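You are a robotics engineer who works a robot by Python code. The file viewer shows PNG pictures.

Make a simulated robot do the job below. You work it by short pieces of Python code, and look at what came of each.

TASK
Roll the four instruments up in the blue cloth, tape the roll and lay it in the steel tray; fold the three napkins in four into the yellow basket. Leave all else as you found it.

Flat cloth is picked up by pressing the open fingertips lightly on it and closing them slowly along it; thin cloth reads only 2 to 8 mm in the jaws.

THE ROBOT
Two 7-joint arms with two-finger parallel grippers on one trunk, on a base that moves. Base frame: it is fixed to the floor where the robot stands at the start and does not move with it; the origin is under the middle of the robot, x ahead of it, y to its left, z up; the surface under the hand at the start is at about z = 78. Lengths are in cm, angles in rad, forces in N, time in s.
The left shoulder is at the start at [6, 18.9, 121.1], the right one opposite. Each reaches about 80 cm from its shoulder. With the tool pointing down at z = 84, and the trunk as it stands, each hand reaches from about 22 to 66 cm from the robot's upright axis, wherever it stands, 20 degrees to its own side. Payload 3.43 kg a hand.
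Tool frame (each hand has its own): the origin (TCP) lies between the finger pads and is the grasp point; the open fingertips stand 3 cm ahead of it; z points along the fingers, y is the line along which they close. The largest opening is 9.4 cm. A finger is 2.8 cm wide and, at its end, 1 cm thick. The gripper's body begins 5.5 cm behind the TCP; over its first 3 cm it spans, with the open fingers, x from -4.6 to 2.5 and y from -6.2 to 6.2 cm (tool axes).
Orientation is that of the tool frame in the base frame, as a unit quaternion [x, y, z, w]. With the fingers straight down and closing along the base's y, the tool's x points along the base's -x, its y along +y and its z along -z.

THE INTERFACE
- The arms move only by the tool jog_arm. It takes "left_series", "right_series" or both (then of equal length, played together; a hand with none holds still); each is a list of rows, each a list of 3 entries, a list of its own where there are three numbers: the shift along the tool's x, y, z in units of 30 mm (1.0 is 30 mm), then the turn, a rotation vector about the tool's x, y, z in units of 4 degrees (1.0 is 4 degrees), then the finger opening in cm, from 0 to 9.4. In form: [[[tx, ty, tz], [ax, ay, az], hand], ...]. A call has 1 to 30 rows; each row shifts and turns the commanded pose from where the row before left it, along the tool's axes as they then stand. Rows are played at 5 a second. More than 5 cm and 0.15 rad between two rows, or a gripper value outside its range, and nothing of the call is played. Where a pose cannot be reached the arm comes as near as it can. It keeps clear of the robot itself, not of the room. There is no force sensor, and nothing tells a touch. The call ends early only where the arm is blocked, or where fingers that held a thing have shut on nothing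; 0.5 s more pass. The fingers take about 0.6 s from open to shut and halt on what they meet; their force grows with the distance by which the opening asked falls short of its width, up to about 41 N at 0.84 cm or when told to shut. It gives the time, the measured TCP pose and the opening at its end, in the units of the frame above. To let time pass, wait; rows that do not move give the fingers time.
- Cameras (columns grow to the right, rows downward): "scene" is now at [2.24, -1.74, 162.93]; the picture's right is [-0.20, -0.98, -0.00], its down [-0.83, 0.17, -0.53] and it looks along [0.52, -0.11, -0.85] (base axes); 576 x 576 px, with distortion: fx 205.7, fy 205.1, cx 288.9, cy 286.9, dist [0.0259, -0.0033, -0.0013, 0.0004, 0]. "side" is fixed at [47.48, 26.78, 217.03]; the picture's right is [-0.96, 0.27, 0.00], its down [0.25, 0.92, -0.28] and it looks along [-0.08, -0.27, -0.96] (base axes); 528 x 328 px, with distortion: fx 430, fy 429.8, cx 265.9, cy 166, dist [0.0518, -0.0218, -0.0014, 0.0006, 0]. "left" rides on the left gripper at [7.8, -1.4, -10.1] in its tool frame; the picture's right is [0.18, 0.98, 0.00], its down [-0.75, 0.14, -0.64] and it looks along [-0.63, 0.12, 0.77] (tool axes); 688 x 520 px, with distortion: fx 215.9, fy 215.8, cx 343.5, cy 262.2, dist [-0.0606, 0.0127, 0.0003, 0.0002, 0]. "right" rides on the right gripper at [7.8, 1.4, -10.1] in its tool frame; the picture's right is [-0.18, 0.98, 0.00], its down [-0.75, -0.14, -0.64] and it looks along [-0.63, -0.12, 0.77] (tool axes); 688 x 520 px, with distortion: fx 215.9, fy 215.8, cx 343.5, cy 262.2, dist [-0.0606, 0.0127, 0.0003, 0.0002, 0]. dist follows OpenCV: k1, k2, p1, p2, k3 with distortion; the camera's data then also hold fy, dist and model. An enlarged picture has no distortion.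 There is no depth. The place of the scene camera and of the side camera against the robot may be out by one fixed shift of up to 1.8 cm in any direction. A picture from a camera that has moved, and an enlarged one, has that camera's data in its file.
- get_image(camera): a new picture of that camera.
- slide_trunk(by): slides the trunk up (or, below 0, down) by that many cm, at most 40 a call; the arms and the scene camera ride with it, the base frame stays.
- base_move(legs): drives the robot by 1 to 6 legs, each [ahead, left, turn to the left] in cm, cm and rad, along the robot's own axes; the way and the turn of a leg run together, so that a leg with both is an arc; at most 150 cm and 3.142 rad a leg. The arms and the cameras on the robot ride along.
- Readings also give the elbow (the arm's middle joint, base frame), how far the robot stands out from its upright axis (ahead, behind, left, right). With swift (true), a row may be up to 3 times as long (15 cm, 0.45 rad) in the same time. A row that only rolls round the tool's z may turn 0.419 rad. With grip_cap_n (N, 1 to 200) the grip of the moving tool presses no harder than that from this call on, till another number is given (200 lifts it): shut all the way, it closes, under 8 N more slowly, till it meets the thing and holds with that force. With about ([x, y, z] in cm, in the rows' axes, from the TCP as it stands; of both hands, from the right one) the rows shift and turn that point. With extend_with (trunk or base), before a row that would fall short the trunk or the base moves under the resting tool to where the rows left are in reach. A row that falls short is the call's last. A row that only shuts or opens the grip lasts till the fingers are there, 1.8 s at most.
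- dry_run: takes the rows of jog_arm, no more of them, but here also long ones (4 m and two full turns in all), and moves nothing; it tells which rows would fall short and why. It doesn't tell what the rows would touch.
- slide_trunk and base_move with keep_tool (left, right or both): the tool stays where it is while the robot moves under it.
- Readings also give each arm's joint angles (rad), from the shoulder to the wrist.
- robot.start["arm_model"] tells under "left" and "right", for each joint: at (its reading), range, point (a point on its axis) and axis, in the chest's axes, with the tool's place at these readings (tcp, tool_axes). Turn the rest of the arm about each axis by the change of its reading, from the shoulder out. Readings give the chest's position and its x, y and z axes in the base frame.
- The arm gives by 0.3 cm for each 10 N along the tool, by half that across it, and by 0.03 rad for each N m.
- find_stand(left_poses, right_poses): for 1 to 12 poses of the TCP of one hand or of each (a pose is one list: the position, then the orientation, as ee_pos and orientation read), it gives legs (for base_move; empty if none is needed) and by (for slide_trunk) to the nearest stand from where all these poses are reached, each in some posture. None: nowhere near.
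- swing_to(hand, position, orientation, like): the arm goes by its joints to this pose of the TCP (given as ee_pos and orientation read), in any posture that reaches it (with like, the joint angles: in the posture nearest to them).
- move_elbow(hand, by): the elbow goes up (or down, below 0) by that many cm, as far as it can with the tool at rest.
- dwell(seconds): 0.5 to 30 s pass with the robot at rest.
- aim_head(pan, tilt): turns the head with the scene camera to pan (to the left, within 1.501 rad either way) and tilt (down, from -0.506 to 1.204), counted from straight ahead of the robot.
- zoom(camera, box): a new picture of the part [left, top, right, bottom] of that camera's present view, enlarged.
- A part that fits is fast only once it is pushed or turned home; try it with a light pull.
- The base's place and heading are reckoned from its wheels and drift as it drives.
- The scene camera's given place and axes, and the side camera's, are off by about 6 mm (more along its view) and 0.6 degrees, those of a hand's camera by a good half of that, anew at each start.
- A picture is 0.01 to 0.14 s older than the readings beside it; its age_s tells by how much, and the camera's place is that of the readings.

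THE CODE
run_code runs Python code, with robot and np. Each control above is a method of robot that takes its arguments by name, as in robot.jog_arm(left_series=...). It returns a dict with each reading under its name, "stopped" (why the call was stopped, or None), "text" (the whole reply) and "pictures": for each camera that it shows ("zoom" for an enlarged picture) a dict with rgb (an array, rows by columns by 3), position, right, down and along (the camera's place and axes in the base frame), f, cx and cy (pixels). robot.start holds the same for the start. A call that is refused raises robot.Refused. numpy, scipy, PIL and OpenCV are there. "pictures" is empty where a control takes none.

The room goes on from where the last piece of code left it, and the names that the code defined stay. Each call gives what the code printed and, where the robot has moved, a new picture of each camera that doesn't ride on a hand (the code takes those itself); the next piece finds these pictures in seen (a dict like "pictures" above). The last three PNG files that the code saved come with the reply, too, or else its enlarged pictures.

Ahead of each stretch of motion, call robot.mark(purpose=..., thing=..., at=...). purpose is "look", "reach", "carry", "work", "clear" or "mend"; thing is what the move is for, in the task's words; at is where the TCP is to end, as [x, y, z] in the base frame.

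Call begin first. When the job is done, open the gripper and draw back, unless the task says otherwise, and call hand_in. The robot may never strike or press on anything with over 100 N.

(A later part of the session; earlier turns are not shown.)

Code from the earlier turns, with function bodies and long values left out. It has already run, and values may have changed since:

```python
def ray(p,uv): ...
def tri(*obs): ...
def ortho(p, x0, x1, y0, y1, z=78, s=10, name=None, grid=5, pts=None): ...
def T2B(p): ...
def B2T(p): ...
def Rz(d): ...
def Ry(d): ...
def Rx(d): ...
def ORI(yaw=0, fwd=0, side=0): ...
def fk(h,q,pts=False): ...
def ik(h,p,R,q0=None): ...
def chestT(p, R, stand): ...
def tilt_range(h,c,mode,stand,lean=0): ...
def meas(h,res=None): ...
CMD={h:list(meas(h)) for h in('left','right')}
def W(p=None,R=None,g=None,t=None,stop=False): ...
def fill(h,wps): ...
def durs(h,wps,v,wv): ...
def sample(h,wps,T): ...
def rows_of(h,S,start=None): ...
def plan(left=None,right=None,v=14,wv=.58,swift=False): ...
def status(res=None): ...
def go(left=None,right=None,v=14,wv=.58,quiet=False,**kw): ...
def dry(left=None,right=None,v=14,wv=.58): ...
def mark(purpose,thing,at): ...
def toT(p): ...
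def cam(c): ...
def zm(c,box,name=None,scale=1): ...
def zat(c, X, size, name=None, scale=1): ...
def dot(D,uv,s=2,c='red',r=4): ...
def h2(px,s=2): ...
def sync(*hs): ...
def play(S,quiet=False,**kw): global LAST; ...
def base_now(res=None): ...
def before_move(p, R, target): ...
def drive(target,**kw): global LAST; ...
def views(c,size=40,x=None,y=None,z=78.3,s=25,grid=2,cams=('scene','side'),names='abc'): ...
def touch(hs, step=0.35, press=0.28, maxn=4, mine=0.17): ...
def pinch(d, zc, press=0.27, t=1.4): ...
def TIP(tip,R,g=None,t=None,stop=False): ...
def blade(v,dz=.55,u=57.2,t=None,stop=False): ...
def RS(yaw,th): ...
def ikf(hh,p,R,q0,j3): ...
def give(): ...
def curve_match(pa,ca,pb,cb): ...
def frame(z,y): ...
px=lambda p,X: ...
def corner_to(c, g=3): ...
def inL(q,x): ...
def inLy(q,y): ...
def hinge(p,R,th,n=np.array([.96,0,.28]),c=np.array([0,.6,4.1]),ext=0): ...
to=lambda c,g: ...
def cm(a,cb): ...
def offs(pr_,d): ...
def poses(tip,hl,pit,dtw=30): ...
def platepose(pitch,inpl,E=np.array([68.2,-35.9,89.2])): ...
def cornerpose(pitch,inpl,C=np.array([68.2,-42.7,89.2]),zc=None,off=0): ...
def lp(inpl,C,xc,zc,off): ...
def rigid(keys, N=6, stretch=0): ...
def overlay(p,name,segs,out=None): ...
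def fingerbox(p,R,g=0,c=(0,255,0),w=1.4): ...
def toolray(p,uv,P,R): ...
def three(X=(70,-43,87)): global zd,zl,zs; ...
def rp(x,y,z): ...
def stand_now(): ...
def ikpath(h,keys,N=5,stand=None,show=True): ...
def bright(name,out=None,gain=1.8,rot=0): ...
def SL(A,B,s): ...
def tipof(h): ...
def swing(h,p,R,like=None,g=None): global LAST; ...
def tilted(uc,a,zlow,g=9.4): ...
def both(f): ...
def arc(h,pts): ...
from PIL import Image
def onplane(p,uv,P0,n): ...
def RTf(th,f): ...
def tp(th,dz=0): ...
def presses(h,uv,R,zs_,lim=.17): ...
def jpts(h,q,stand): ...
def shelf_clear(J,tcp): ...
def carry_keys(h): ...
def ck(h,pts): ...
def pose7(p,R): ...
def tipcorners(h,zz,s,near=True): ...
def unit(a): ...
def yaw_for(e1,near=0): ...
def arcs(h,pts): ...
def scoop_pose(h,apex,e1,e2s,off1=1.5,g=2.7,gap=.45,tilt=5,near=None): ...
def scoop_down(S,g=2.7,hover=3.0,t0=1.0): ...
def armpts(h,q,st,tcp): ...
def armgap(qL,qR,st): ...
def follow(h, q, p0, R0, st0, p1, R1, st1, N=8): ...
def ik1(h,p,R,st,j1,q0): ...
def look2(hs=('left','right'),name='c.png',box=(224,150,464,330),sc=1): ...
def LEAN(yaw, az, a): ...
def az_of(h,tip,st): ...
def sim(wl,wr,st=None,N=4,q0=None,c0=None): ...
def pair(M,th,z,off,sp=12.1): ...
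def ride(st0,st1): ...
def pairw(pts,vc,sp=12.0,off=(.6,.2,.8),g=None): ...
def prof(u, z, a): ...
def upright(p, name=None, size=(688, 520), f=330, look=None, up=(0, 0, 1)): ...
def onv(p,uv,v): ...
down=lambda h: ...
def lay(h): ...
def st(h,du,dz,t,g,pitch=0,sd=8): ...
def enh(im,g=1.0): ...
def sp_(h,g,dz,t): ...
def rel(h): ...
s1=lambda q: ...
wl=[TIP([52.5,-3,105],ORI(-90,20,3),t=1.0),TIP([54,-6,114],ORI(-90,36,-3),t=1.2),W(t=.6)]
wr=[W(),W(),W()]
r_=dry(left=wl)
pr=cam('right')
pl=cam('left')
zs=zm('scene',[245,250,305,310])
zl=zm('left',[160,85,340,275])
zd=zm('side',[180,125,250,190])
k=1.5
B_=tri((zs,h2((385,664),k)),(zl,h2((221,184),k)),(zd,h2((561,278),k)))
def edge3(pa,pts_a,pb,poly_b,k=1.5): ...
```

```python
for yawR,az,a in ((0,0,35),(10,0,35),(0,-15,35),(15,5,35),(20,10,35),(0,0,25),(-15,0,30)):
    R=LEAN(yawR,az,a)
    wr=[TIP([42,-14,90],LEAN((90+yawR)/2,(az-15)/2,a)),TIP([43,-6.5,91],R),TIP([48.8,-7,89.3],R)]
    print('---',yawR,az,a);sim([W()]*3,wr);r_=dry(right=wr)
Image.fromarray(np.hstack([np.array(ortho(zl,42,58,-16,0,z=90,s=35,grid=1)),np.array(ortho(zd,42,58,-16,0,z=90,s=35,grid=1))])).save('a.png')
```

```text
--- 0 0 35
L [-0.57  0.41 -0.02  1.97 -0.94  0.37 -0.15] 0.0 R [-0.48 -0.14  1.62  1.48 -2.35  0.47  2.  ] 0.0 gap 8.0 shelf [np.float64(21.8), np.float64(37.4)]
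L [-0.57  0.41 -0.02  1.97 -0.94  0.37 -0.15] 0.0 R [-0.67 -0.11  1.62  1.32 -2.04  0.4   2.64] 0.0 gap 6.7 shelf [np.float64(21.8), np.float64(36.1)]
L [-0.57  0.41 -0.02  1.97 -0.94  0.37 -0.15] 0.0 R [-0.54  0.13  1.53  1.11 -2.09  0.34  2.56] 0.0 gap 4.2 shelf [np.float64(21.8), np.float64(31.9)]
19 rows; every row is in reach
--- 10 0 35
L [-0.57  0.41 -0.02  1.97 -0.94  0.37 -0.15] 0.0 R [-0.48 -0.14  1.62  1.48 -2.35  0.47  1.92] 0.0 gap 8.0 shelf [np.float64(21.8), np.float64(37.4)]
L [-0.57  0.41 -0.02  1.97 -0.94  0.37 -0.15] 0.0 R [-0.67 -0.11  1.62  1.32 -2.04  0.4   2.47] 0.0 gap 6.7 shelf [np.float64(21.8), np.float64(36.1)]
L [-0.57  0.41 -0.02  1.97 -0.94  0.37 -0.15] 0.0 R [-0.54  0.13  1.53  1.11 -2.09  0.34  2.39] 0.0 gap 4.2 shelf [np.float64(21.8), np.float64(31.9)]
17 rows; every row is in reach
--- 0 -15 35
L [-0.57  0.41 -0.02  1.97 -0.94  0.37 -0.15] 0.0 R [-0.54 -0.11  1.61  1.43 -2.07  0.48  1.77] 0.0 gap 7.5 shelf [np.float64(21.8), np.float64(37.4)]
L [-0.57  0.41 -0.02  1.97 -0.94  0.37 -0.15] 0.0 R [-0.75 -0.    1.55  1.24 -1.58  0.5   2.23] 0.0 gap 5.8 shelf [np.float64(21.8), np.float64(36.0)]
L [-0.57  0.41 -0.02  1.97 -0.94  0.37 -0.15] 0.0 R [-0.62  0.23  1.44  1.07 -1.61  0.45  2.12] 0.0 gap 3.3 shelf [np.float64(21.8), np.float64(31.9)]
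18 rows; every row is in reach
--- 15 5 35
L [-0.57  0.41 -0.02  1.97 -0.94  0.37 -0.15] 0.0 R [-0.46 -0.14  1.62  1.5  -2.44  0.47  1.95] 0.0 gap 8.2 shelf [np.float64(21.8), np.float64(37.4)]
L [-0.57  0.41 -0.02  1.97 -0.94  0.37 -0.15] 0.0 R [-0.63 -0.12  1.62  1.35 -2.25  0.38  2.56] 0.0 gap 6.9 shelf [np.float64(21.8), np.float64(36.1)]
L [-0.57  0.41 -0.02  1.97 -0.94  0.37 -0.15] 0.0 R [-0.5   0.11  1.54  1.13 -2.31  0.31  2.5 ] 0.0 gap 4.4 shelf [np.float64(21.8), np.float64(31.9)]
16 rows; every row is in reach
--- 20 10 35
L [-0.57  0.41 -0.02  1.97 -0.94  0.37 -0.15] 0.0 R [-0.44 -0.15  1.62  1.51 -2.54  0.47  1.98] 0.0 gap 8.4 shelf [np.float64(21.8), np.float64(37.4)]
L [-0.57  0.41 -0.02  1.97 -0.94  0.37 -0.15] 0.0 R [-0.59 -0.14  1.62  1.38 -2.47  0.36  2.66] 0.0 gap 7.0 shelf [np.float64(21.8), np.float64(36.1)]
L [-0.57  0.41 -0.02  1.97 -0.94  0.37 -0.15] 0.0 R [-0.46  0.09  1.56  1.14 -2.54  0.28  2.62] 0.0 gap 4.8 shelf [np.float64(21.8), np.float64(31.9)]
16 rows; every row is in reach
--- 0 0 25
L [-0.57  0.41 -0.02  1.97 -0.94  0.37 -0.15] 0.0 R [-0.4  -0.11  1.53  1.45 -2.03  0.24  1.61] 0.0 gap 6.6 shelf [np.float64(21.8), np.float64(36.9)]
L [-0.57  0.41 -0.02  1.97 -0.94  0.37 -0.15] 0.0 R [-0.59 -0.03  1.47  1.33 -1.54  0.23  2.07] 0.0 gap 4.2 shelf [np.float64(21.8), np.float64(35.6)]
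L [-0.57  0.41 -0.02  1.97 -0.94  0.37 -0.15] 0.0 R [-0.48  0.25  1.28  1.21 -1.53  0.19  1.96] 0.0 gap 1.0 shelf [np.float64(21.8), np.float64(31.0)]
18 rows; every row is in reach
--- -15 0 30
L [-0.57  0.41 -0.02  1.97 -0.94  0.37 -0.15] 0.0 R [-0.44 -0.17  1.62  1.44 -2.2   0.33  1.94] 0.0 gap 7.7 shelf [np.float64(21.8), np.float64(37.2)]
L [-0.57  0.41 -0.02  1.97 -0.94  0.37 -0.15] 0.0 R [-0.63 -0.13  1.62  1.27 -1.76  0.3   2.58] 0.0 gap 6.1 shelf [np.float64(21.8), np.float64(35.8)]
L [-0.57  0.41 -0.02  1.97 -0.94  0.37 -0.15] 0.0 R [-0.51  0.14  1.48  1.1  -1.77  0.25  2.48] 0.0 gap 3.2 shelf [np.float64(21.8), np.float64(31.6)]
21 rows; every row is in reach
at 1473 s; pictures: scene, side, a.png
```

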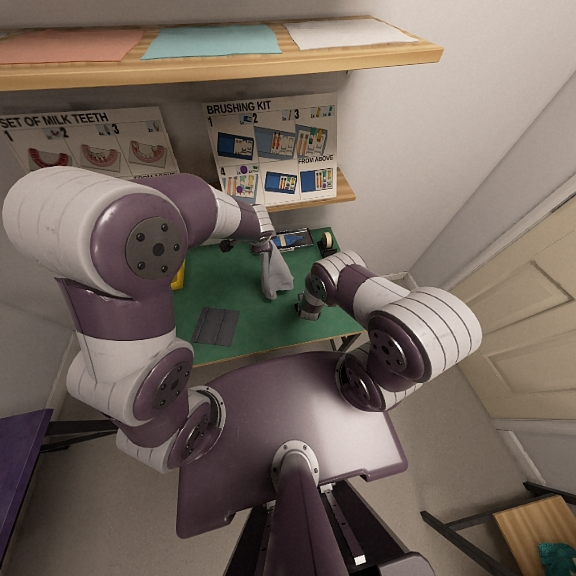

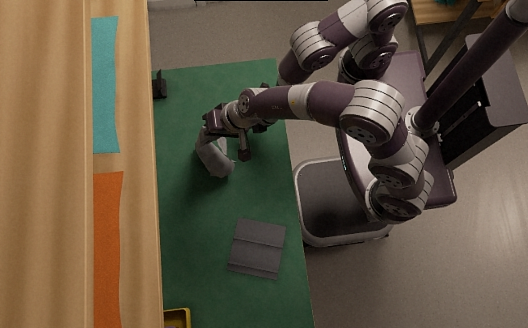

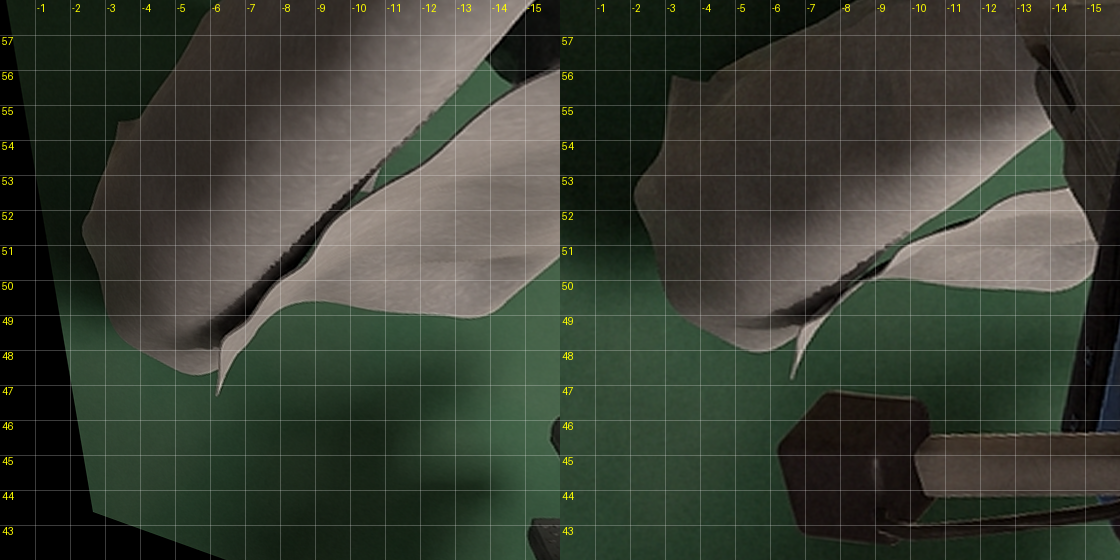

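```python
RB=LEAN(-10,-12,43)
wr=[TIP([42.5,-14,89],LEAN(40,-14,38),3.0),TIP([42.8,-5.6,91.5],RB,3.0)]
sim([W()]*3,wr+[TIP([49,-7,90],RB)]);r_=dry(right=wr);assert 'every row' in r_['text']
mark('reach','grey napkin',[47,-6.5,92])
go(right=wr)
ps=cam('scene');pr=cam('right');pl=cam('left')
zl=zm('left',[120,70,300,260]);zr=zm('right',[224,90,464,330])
Image.fromarray(enh(zl['rgb'],.8)).resize((1032,774),Image.BICUBIC).save('a.png');Image.fromarray(enh(zr['rgb'],.8)).resize((1032,774),Image.BICUBIC).save('b.png')
upright(pr,'c.png',look=[47,-6.5,91])
```

```text
L [-0.57  0.41 -0.02  1.97 -0.94  0.37 -0.15] 0.0 R [-0.56 -0.03  1.62  1.4  -2.19  0.56  2.  ] 0.0 gap 7.6 shelf [np.float64(21.8), np.float64(37.6)]
L [-0.57  0.41 -0.02  1.97 -0.94  0.37 -0.15] 0.0 R [-0.84 -0.01  1.62  1.23 -1.75  0.64  2.65] 0.0 gap 7.8 shelf [np.float64(21.8), np.float64(36.4)]
L [-0.57  0.41 -0.02  1.97 -0.94  0.37 -0.15] 0.0 R [-0.66  0.17  1.56  1.04 -1.86  0.57  2.58] 0.0 gap 5.3 shelf [np.float64(21.8), np.float64(31.7)]
17 rows; every row is in reach
l p [ 52.3   -5.67 116.44] err [0.06 0.21 0.02] aerr 0.003 g 0.2 q [-0.58  0.38  0.01  1.97 -0.96  0.37 -0.12] elb [ 22.   7. 150.]
r p [40.87 -5.04 93.68] err [ 0.07  0.13 -0.01] aerr 0.003 g 3.0 q [-0.86  0.05  1.54  1.3  -1.8   0.66  2.73] elb [ 20. -10. 134.]
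t 1477.2 stopped None base [2.76, -3.88, -0.149] chest [3.08, -3.74, 121.77]
at 1477 s; pictures: scene, side, a.png, b.png, c.png
```

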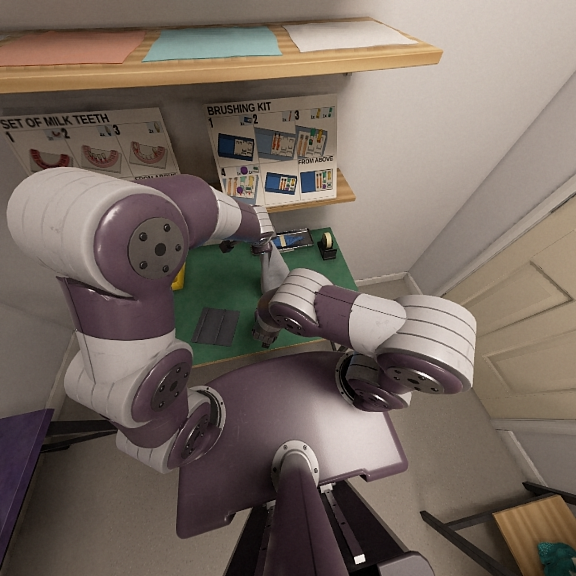

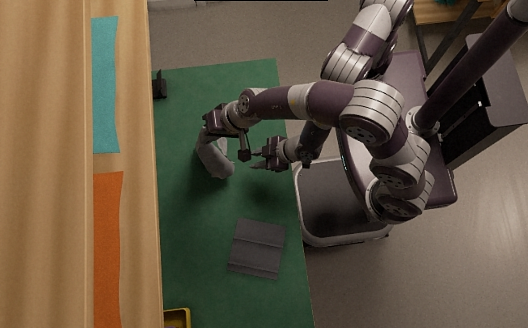

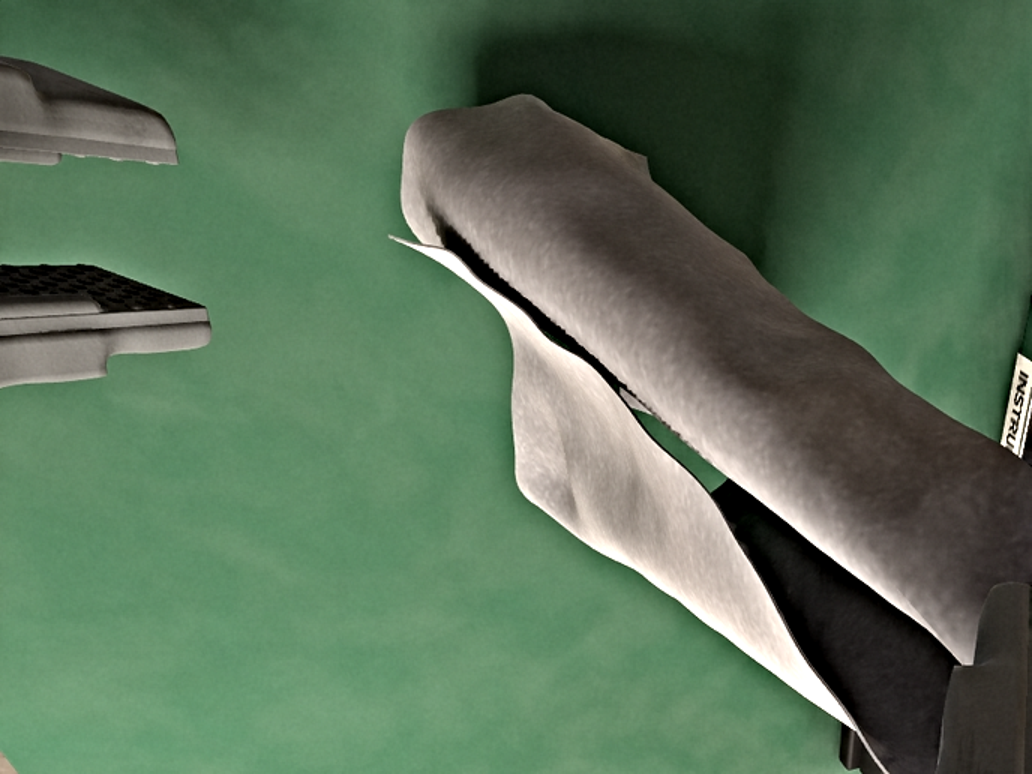

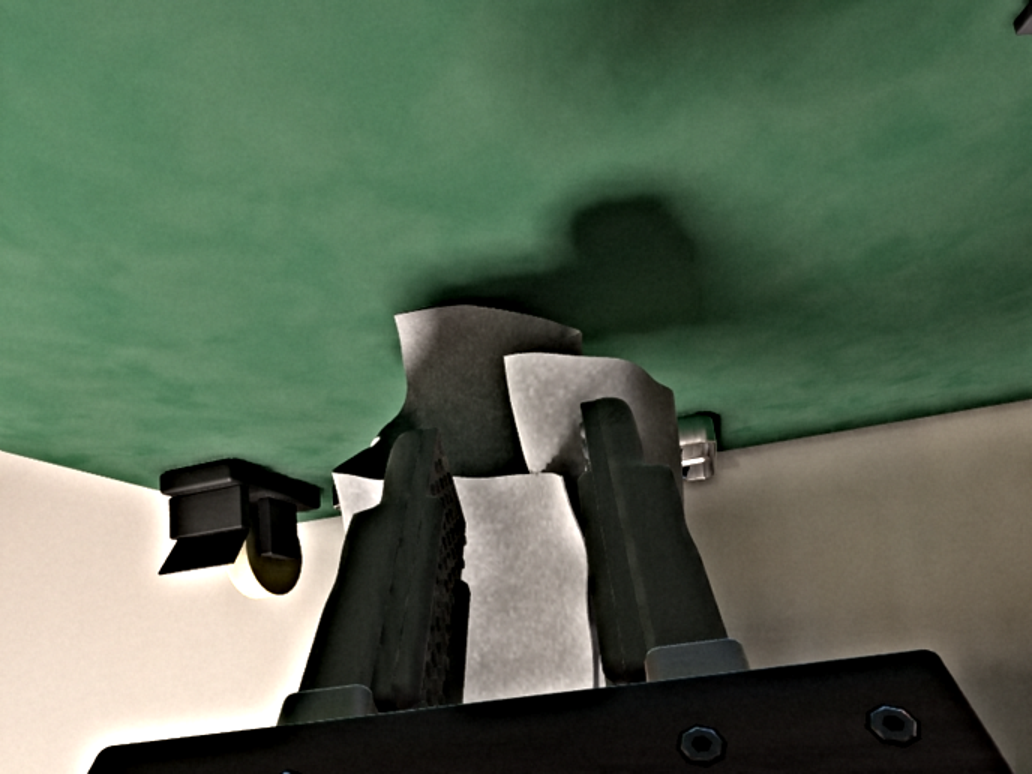

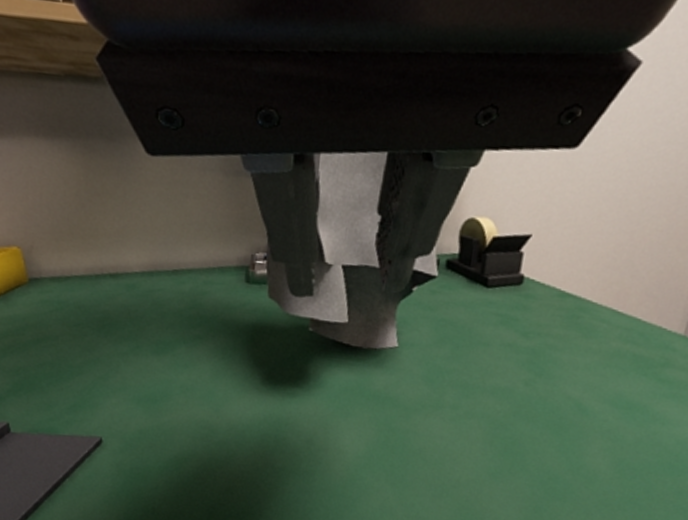

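```python
p_,R_,g_=meas('right')
# offset of left-told to right-told, from the right fingertips seen in the left picture
for nm,px_,y in (('left finger top corner',(178,163),1),('right finger top corner',(206,307),-1)):
    sg=np.sign(R_[1,1])*y;X=p_+R_@[-1.1,sg*g_/2,3.0];r=ray(zl,h2(px_,1.5))[0];t=(X-zl['position'])@r;print(nm,X.round(2),(zl['position']+t*r-X).round(2))
zl2=dict(zl);zl2['position']=zl['position']+np.array([.6,.2,.8])
for Z in (zl,zl2):
    B3,res=tri((Z,h2((388,236),1.5)),(zr,h2((560,474),1.5)));print(B3,res,'tool',(R_.T@(B3-p_)).round(2))
print('edge to C');edge3(zr,[(570,505),(585,545),(590,620)],zl2,[(388,236),(420,245),(455,255),(500,292),(560,345),(620,395)])
print('edge to A');edge3(zr,[(530,475),(490,477),(456,478)],zl2,[(388,236),(440,265),(490,298),(510,340),(513,420),(520,485)])
print('lobe');edge3(zr,[(505,356),(515,420),(560,354),(620,360)],zl2,[(450,255),(420,242),(403,205),(404,140),(420,116),(480,105),(525,95)])
print(R_.round(2))
```

```text
left finger top corner [43.94 -4.13 92.2 ] [-0.89  0.01  0.06]
right finger top corner [43.39 -7.08 92.28] [-0.91 -0.12  0.12]
[46.85 -5.46 91.02] [0.11 0.11] tool [-2.55  0.76  5.99]
[47.49 -5.55 90.84] [0.06 0.06] tool [-2.9   0.79  6.57]
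edge to C
(570, 505) (array([47.44, -5.33, 91.81]), array([0.04, 0.04]))
(585, 545) (array([47.38, -5.03, 93.04]), array([0.05, 0.05]))
(590, 620) (array([49.23, -5.47, 95.1 ]), array([0., 0.]))
edge to A
(530, 475) (array([49.25, -6.89, 90.23]), array([0., 0.]))
(490, 477) (array([50.12, -8.55, 89.82]), array([0., 0.]))
(456, 478) (array([50.01, -9.72, 89.65]), array([0.05, 0.05]))
lobe
(505, 356) (array([49.35, -7.28, 86.  ]), array([0.06, 0.06]))
(515, 420) (array([49.1 , -6.89, 88.33]), array([0.26, 0.26]))
(560, 354) (array([48.41, -5.31, 86.82]), array([0.04, 0.04]))
(620, 360) (array([49.01, -3.54, 87.19]), array([0.02, 0.02]))
[[-0.72  0.18  0.67]
 [ 0.12  0.98 -0.14]
 [-0.68 -0.03 -0.73]]
at 1477 s; pictures: none, as the robot has not moved
```

```python
tgt=CMD['right'][0]+CMD['right'][1]@np.array([-3.3,.5,4.9])
wr=[W(tgt,None,2.4,t=1.2),W(t=.2)]
sim([W()]*2,wr);r_=dry(right=wr);assert 'every row' in r_['text']
mark('reach','grey napkin',tgt)
go(right=wr)
zl=zm('left',[130,70,270,200]);zr=zm('right',[264,150,424,330])
Image.fromarray(enh(zl['rgb'],.8)).resize((1032,774),Image.BICUBIC).save('a.png');Image.fromarray(enh(zr['rgb'],.8)).resize((1032,774),Image.BICUBIC).save('b.png')
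```

```text
L [-0.57  0.4   0.01  1.96 -0.95  0.36 -0.14] 0.0 R [-0.69  0.23  1.47  1.12 -1.88  0.59  2.65] 0.0 gap 4.8 shelf [np.float64(21.8), np.float64(32.0)]
L [-0.57  0.4   0.01  1.96 -0.95  0.36 -0.14] 0.0 R [-0.69  0.23  1.47  1.12 -1.88  0.59  2.65] 0.0 gap 4.8 shelf [np.float64(21.8), np.float64(32.0)]
7 rows; every row is in reach
l p [ 52.28  -5.68 116.45] err [0.04 0.19 0.03] aerr 0.003 g 0.2 q [-0.58  0.38  0.01  1.97 -0.96  0.37 -0.12] elb [ 22.   7. 150.]
r p [46.62 -5.65 92.31] err [ 0.08  0.12 -0.04] aerr 0.005 g 2.41 q [-0.7   0.22  1.48  1.12 -1.86  0.6   2.64] elb [ 24. -10. 132.]
t 1478.8 stopped None base [2.76, -3.88, -0.149] chest [3.11, -3.74, 121.77]
at 1479 s; pictures: scene, side, a.png, b.png
```

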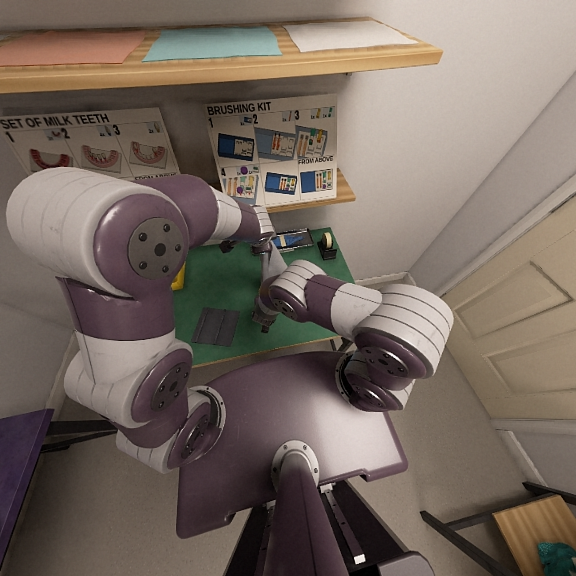

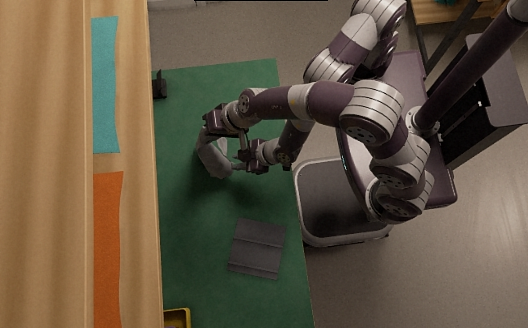

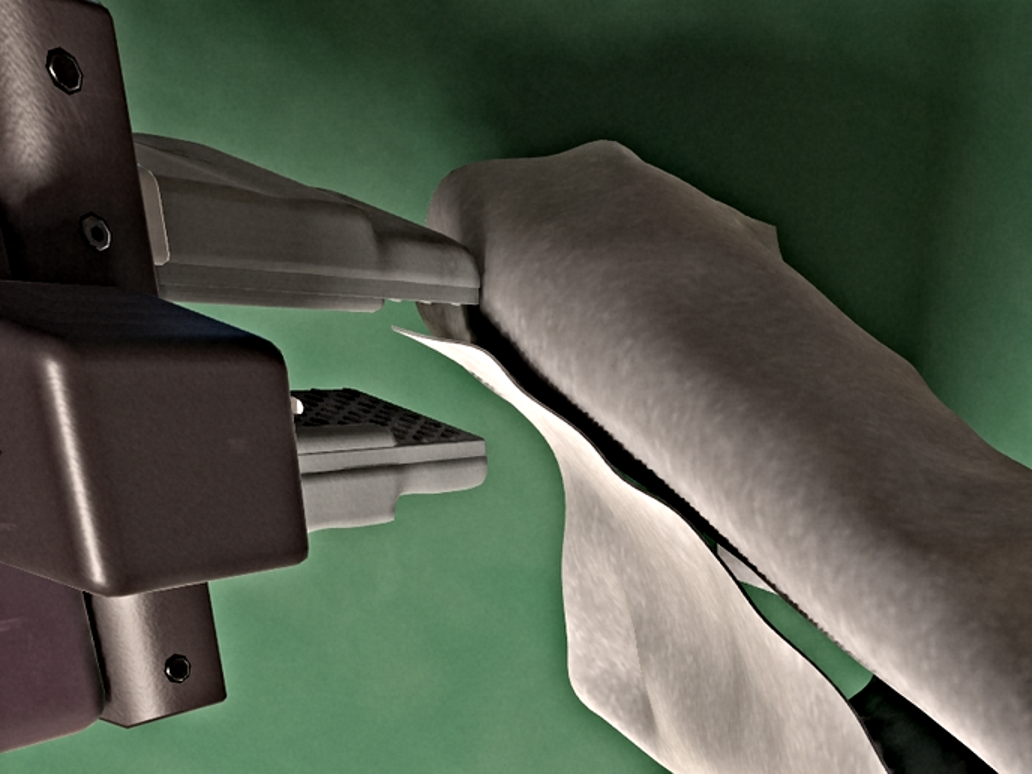

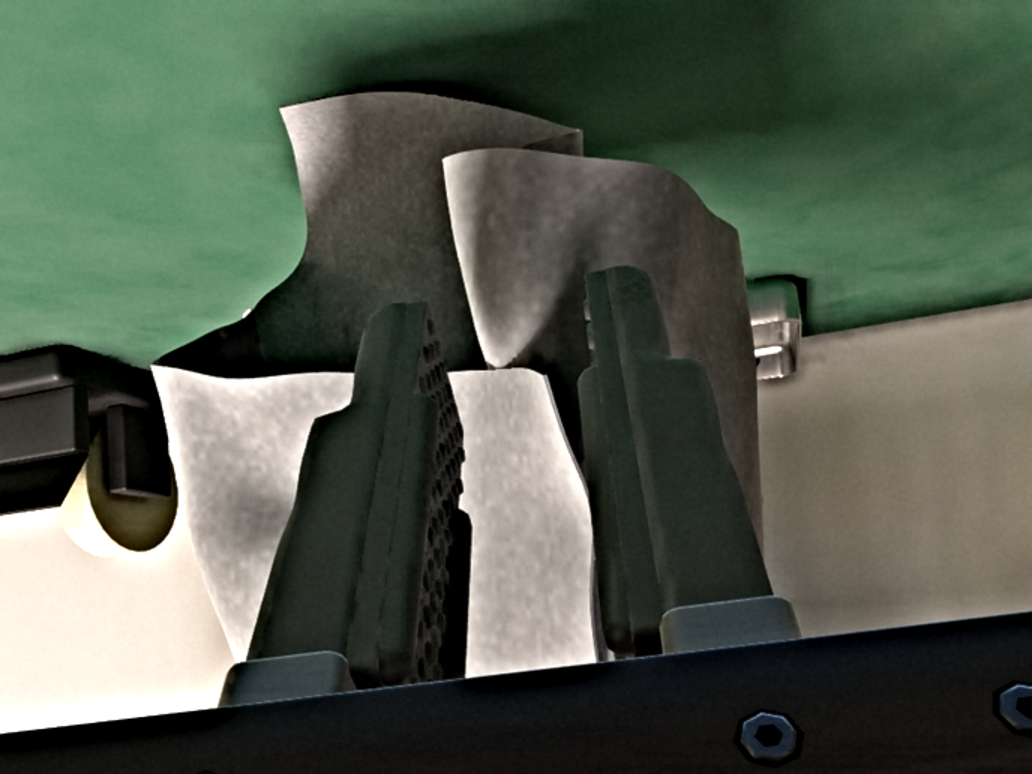

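```python
tgt=CMD['right'][0]+np.array([.55,-.1,.15])
wr=[W(tgt,None,1.4,t=.6),W(None,None,0,t=.6),W(t=.4)]
mark('reach','grey napkin',tgt)
go(right=wr)
zl=zm('left',[130,70,270,200]);zr=zm('right',[264,150,424,330])
Image.fromarray(enh(zl['rgb'],.8)).resize((1032,774),Image.BICUBIC).save('a.png');Image.fromarray(enh(zr['rgb'],.8)).resize((1032,774),Image.BICUBIC).save('b.png')
```

```text
l p [ 52.29  -5.68 116.44] err [0.05 0.2  0.02] aerr 0.003 g 0.2 q [-0.58  0.38  0.01  1.97 -0.96  0.37 -0.12] elb [ 22.   7. 150.]
r p [47.11 -5.76 92.49] err [ 0.02  0.11 -0.01] aerr 0.005 g 0.17 q [-0.69  0.21  1.48  1.12 -1.87  0.58  2.63] elb [ 24. -11. 132.]
t 1481.2 stopped None base [2.76, -3.88, -0.149] chest [3.11, -3.74, 121.77]
at 1481 s; pictures: scene, side, a.png, b.png
```

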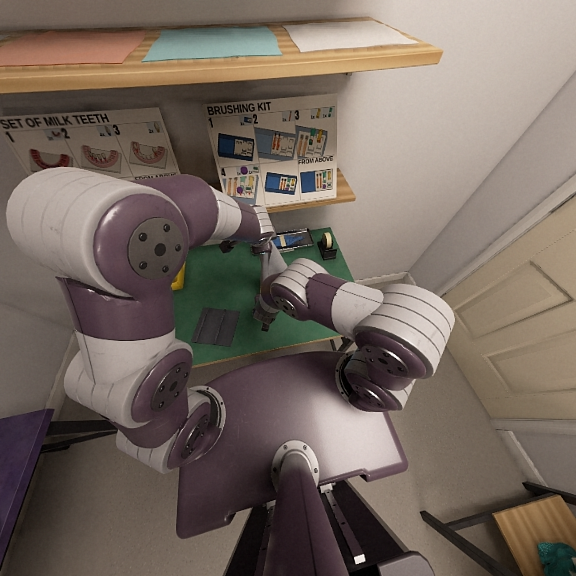

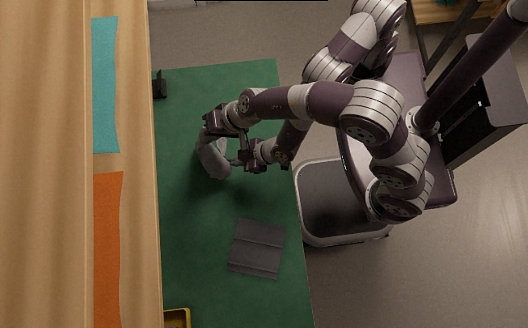

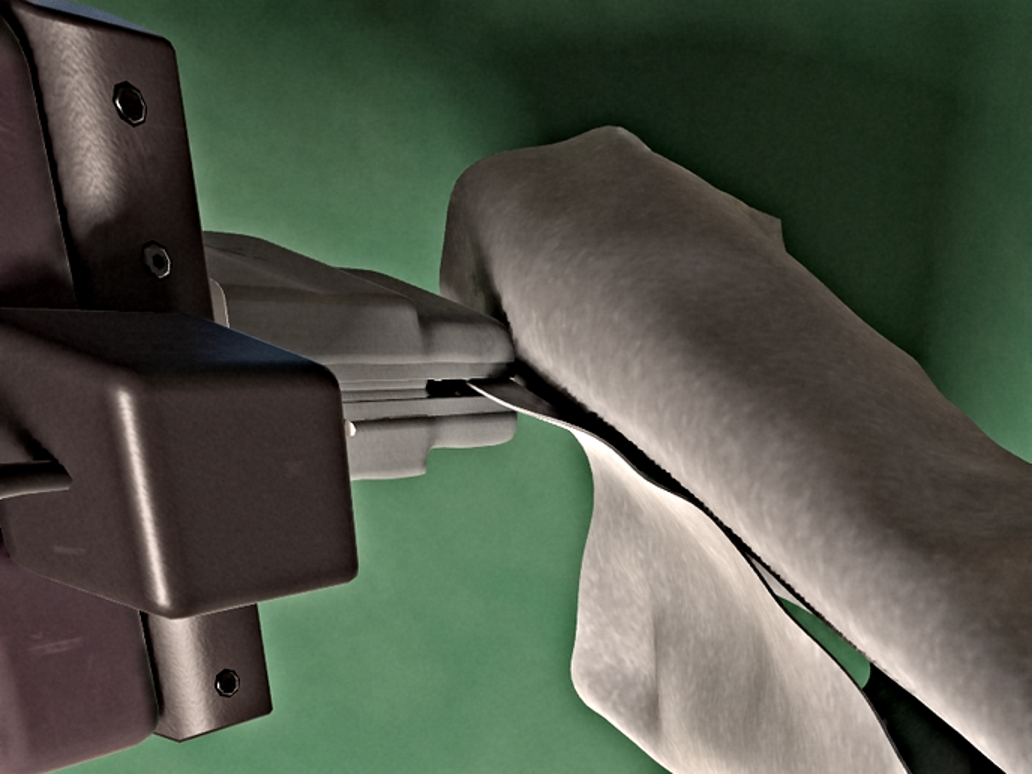

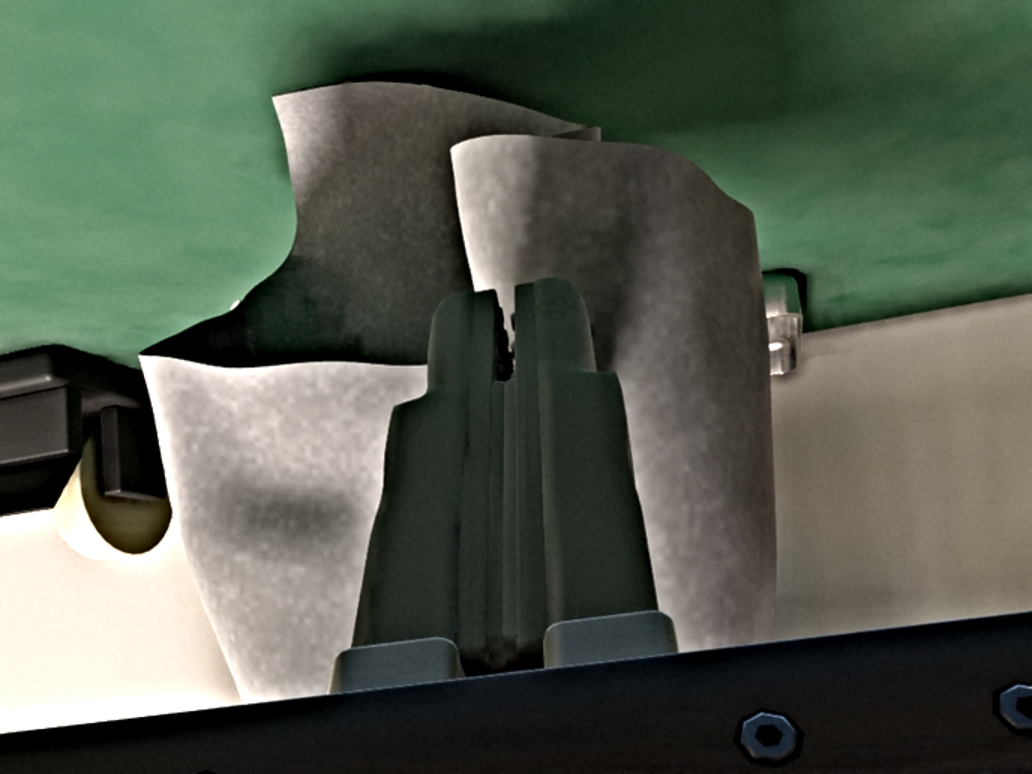

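```python
wl=[TIP([53.5,-5,113.6],ORI(-90,35,-1),t=1.2),TIP([53.5,-3,112.6],ORI(-90,33,2),t=1.2),TIP([54,-1,111.4],ORI(-90,32,5),t=1.0),TIP([55,0,110.6],ORI(-90,30,7),t=1.0),W(t=.6)]
wr=[TIP([47,-14,91.8],LEAN(30,-17,38)),TIP([49,-22,96.6],LEAN(65,-24,33)),TIP([53,-25.6,103.6],ORI(85,28,-17)),TIP([55.6,-26.2,111.4],ORI(90,30,-17)),W()]
print([round(np.linalg.norm((a['p']+3*a['R'][:,2])-(b['p']+3*b['R'][:,2])+[.6,.2,.8]),1) for a,b in zip(wl[:4],wr[:4])])
sim(wl,wr);r_=dry(left=wl,right=wr)
```

```text
[np.float64(25.4), np.float64(26.0), np.float64(26.3), np.float64(26.4)]
L [-0.57  0.39  0.01  1.97 -0.94  0.38 -0.17] 0.0 R [-0.49  0.11  1.35  1.46 -2.1   0.52  2.  ] 0.0 gap 3.7 shelf [np.float64(22.2), np.float64(32.2)]
L [-0.54  0.41  0.    1.98 -0.89  0.41 -0.26] 0.0 R [-0.2   0.17  0.95  1.76 -2.15  0.38  1.16] 0.0 gap 6.6 shelf [np.float64(22.0), np.float64(28.1)]
L [-0.5   0.43  0.01  1.98 -0.93  0.42 -0.28] 0.0 R [-0.1   0.38  0.32  2.01 -1.74  0.31  0.2 ] 0.0 gap 8.1 shelf [np.float64(21.3), np.float64(22.3)]
L [-0.47  0.48 -0.01  1.93 -0.85  0.45 -0.4 ] 0.0 R [-0.07  0.41 -0.03  2.09 -1.11  0.32 -0.58] 0.0 gap 8.6 shelf [np.float64(20.1), np.float64(19.6)]
L [-0.47  0.48 -0.01  1.93 -0.85  0.45 -0.4 ] 0.0 R [-0.07  0.41 -0.03  2.09 -1.11  0.32 -0.58] 0.0 gap 8.6 shelf [np.float64(20.1), np.float64(19.6)]
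26 rows; every row is in reach
at 1481 s; pictures: scene, side
```

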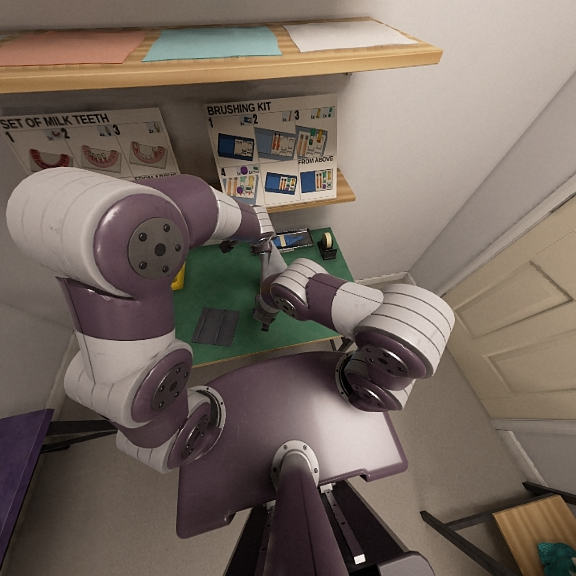

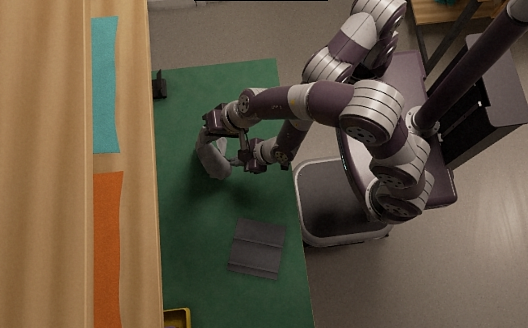

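```python
wl[0]=TIP([53.8,-5,113.7],ORI(-90,36,-3),t=1.2);wr[0]=TIP([46.8,-14,91.9],LEAN(30,-14,42))
sim(wl[:2],wr[:2]);r_=dry(left=wl,right=wr);assert 'every row' in r_['text']
mark('work','grey napkin',[54,-25.5,114])
go(left=wl,right=wr)
ps=cam('scene');pd_=cam('side');pr=cam('right');pl=cam('left')
Image.fromarray(enh(zat('scene',[54,-13,96],50)['rgb'],.6)).resize((1000,1000),Image.LANCZOS).save('a.png')
z2=zat('side',[54,-13,95],55,'b.png')
Image.fromarray(np.hstack([pl['rgb'],pr['rgb']])).save('c.png')
```

```text
L [-0.55  0.38  0.02  1.98 -0.99  0.34 -0.11] 0.0 R [-0.5   0.05  1.47  1.42 -2.21  0.59  2.13] 0.0 gap 5.4 shelf [np.float64(22.0), np.float64(32.6)]
L [-0.54  0.41  0.    1.98 -0.9   0.41 -0.26] 0.0 R [-0.2   0.16  0.95  1.76 -2.15  0.38  1.16] 0.0 gap 6.6 shelf [np.float64(22.0), np.float64(28.1)]
26 rows; every row is in reach
l p [ 53.47  -0.17 113.19] err [-0.03  0.14  0.01] aerr 0.005 g 0.2 q [-0.48  0.44  0.01  1.94 -0.85  0.45 -0.39] elb [ 25.   8. 148.]
r p [ 54.1  -25.39 113.85] err [ 0.    0.05 -0.03] aerr 0.005 g 0.17 q [-0.07  0.41 -0.08  2.13 -1.1   0.33 -0.59] elb [ 24. -21. 150.]
t 1486.7 stopped None base [2.76, -3.88, -0.149] chest [3.13, -3.8, 121.34]
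at 1488 s; pictures: scene, side, a.png, b.png, c.png
```

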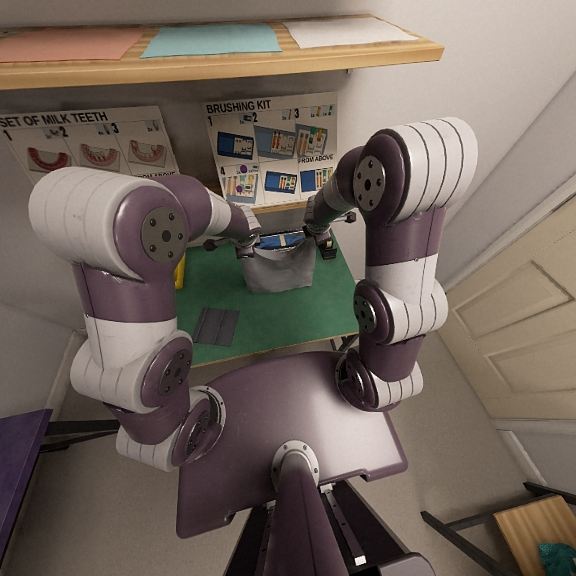

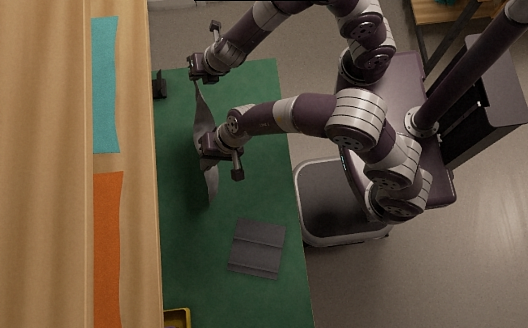

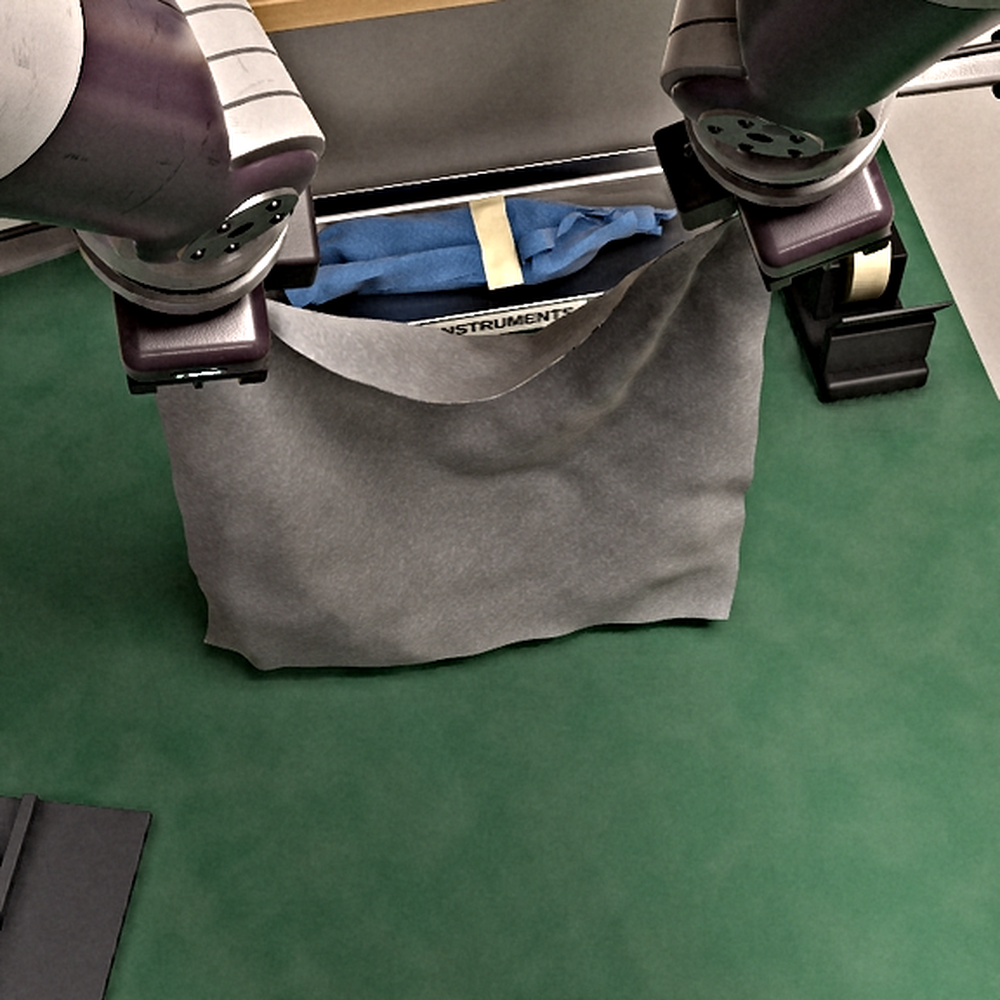

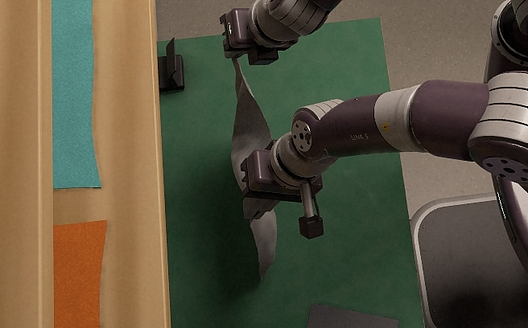

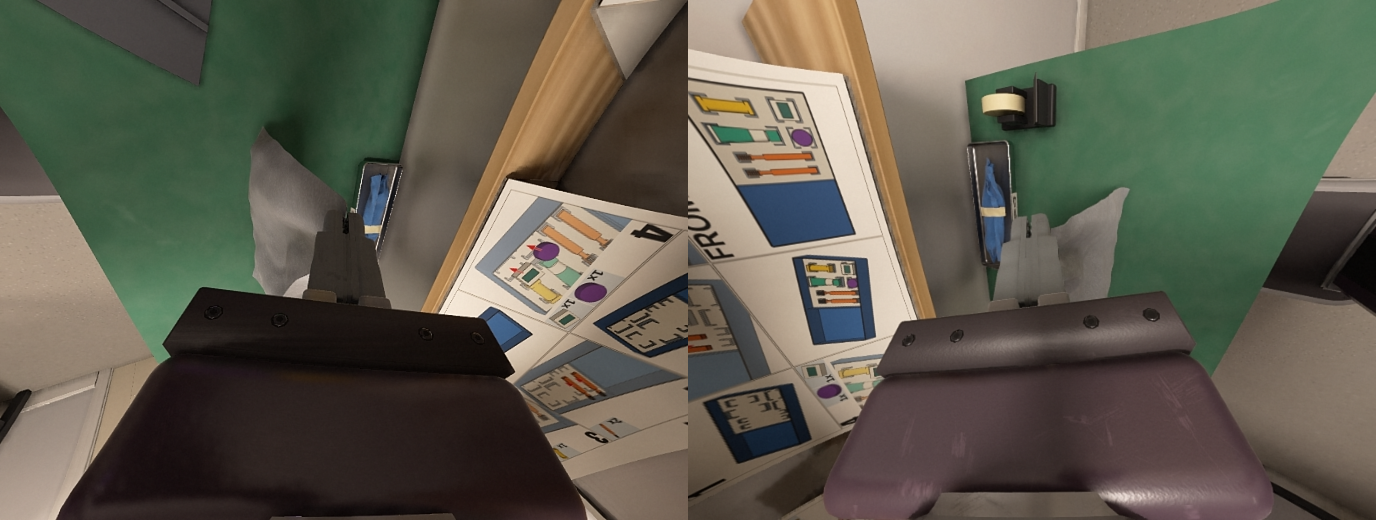

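```python
zs=zat('scene',[54,-13,96],50)
Dl=tri((zs,s1((203,643))),(pl,(263,125)));Ar=tri((zs,s1((729,619))),(pr,(441,188)));print(Dl,Ar,np.linalg.norm(Dl[0]-Ar[0]))
zd=zat('side',[54,-13,95],55);print(tri((zs,s1((203,643))),(pl,(263,125)),(zd,(260,285))))
print(tipof('left'),tipof('right'))
look2(name='b.png',box=(264,170,424,310))
```

```text
(array([56.79,  4.16, 82.93]), array([0.53, 0.53])) (array([ 53.76, -26.1 ,  80.69]), array([0.32, 0.32])) 30.49370590794107
(array([57.65,  4.32, 81.2 ]), array([0.63, 0.68, 0.35]))
[ 55.    0.  110.6] [ 55.6 -26.2 111.4]
at 1489 s; pictures: b.png
```

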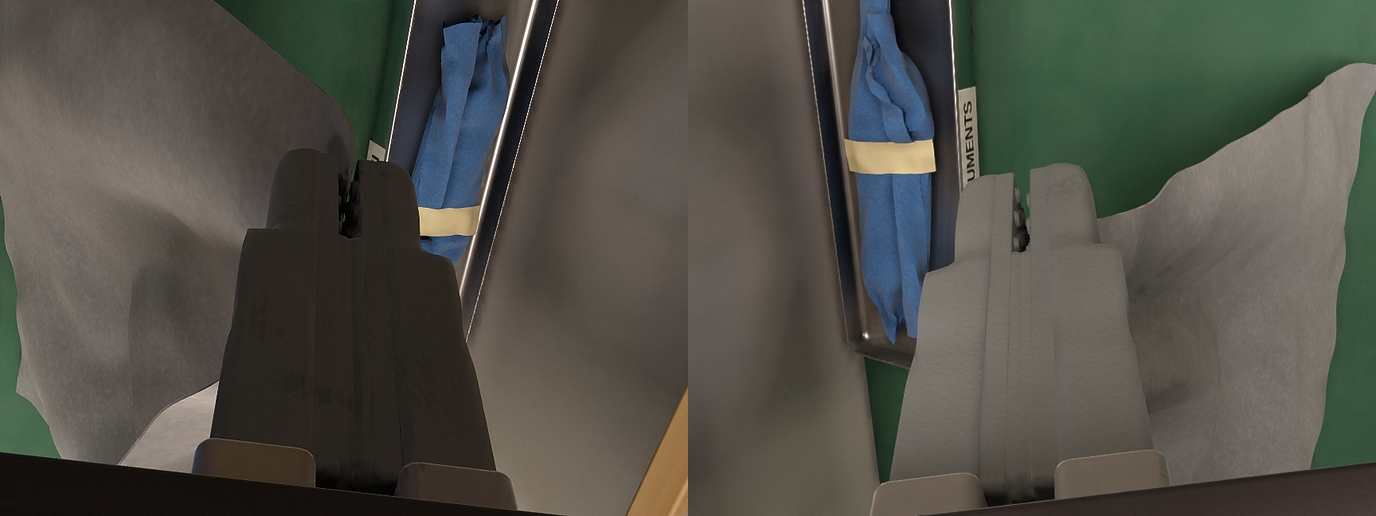

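```python
wl=[TIP([55.3,1.0,109.0],ORI(-90,24,9),t=1.4),W(t=.4)]
wr=[TIP([56.2,-27.8,109.8],ORI(90,24,-17)),W()]
sim(wl,wr);r_=dry(left=wl,right=wr);assert 'every row' in r_['text']
mark('work','grey napkin',[55,-27,112.4])
go(left=wl,right=wr)
ps=cam('scene');pd_=cam('side');pr=cam('right');pl=cam('left');zs=zat('scene',[54,-13,96],50)
Image.fromarray(enh(zs['rgb'],.6)).resize((1000,1000),Image.LANCZOS).save('a.png')
zd=zat('side',[54,-13,95],55,'b.png')
Image.fromarray(np.hstack([pl['rgb'],pr['rgb']])).save('c.png')
```

```text
L [-0.44  0.55 -0.03  1.85 -0.63  0.54 -0.64] 0.0 R [-0.03  0.53 -0.12  2.02 -0.79  0.4  -0.93] 0.0 gap 10.0 shelf [np.float64(19.5), np.float64(18.6)]
L [-0.44  0.55 -0.03  1.85 -0.63  0.54 -0.64] 0.0 R [-0.03  0.53 -0.12  2.02 -0.79  0.4  -0.93] 0.0 gap 10.0 shelf [np.float64(19.5), np.float64(18.6)]
9 rows; every row is in reach
l p [ 54.04   0.73 111.75] err [-0.04  0.16  0.04] aerr 0.007 g 0.2 q [-0.44  0.52 -0.02  1.87 -0.65  0.53 -0.62] elb [ 26.   7. 147.]
r p [ 54.98 -26.95 112.41] err [-0.    0.05 -0.01] aerr 0.004 g 0.17 q [-0.04  0.51 -0.12  2.04 -0.81  0.4  -0.9 ] elb [ 26. -22. 149.]
t 1490.9 stopped None base [2.76, -3.88, -0.149] chest [3.15, -3.8, 121.34]
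at 1491 s; pictures: scene, side, a.png, b.png, c.png
```

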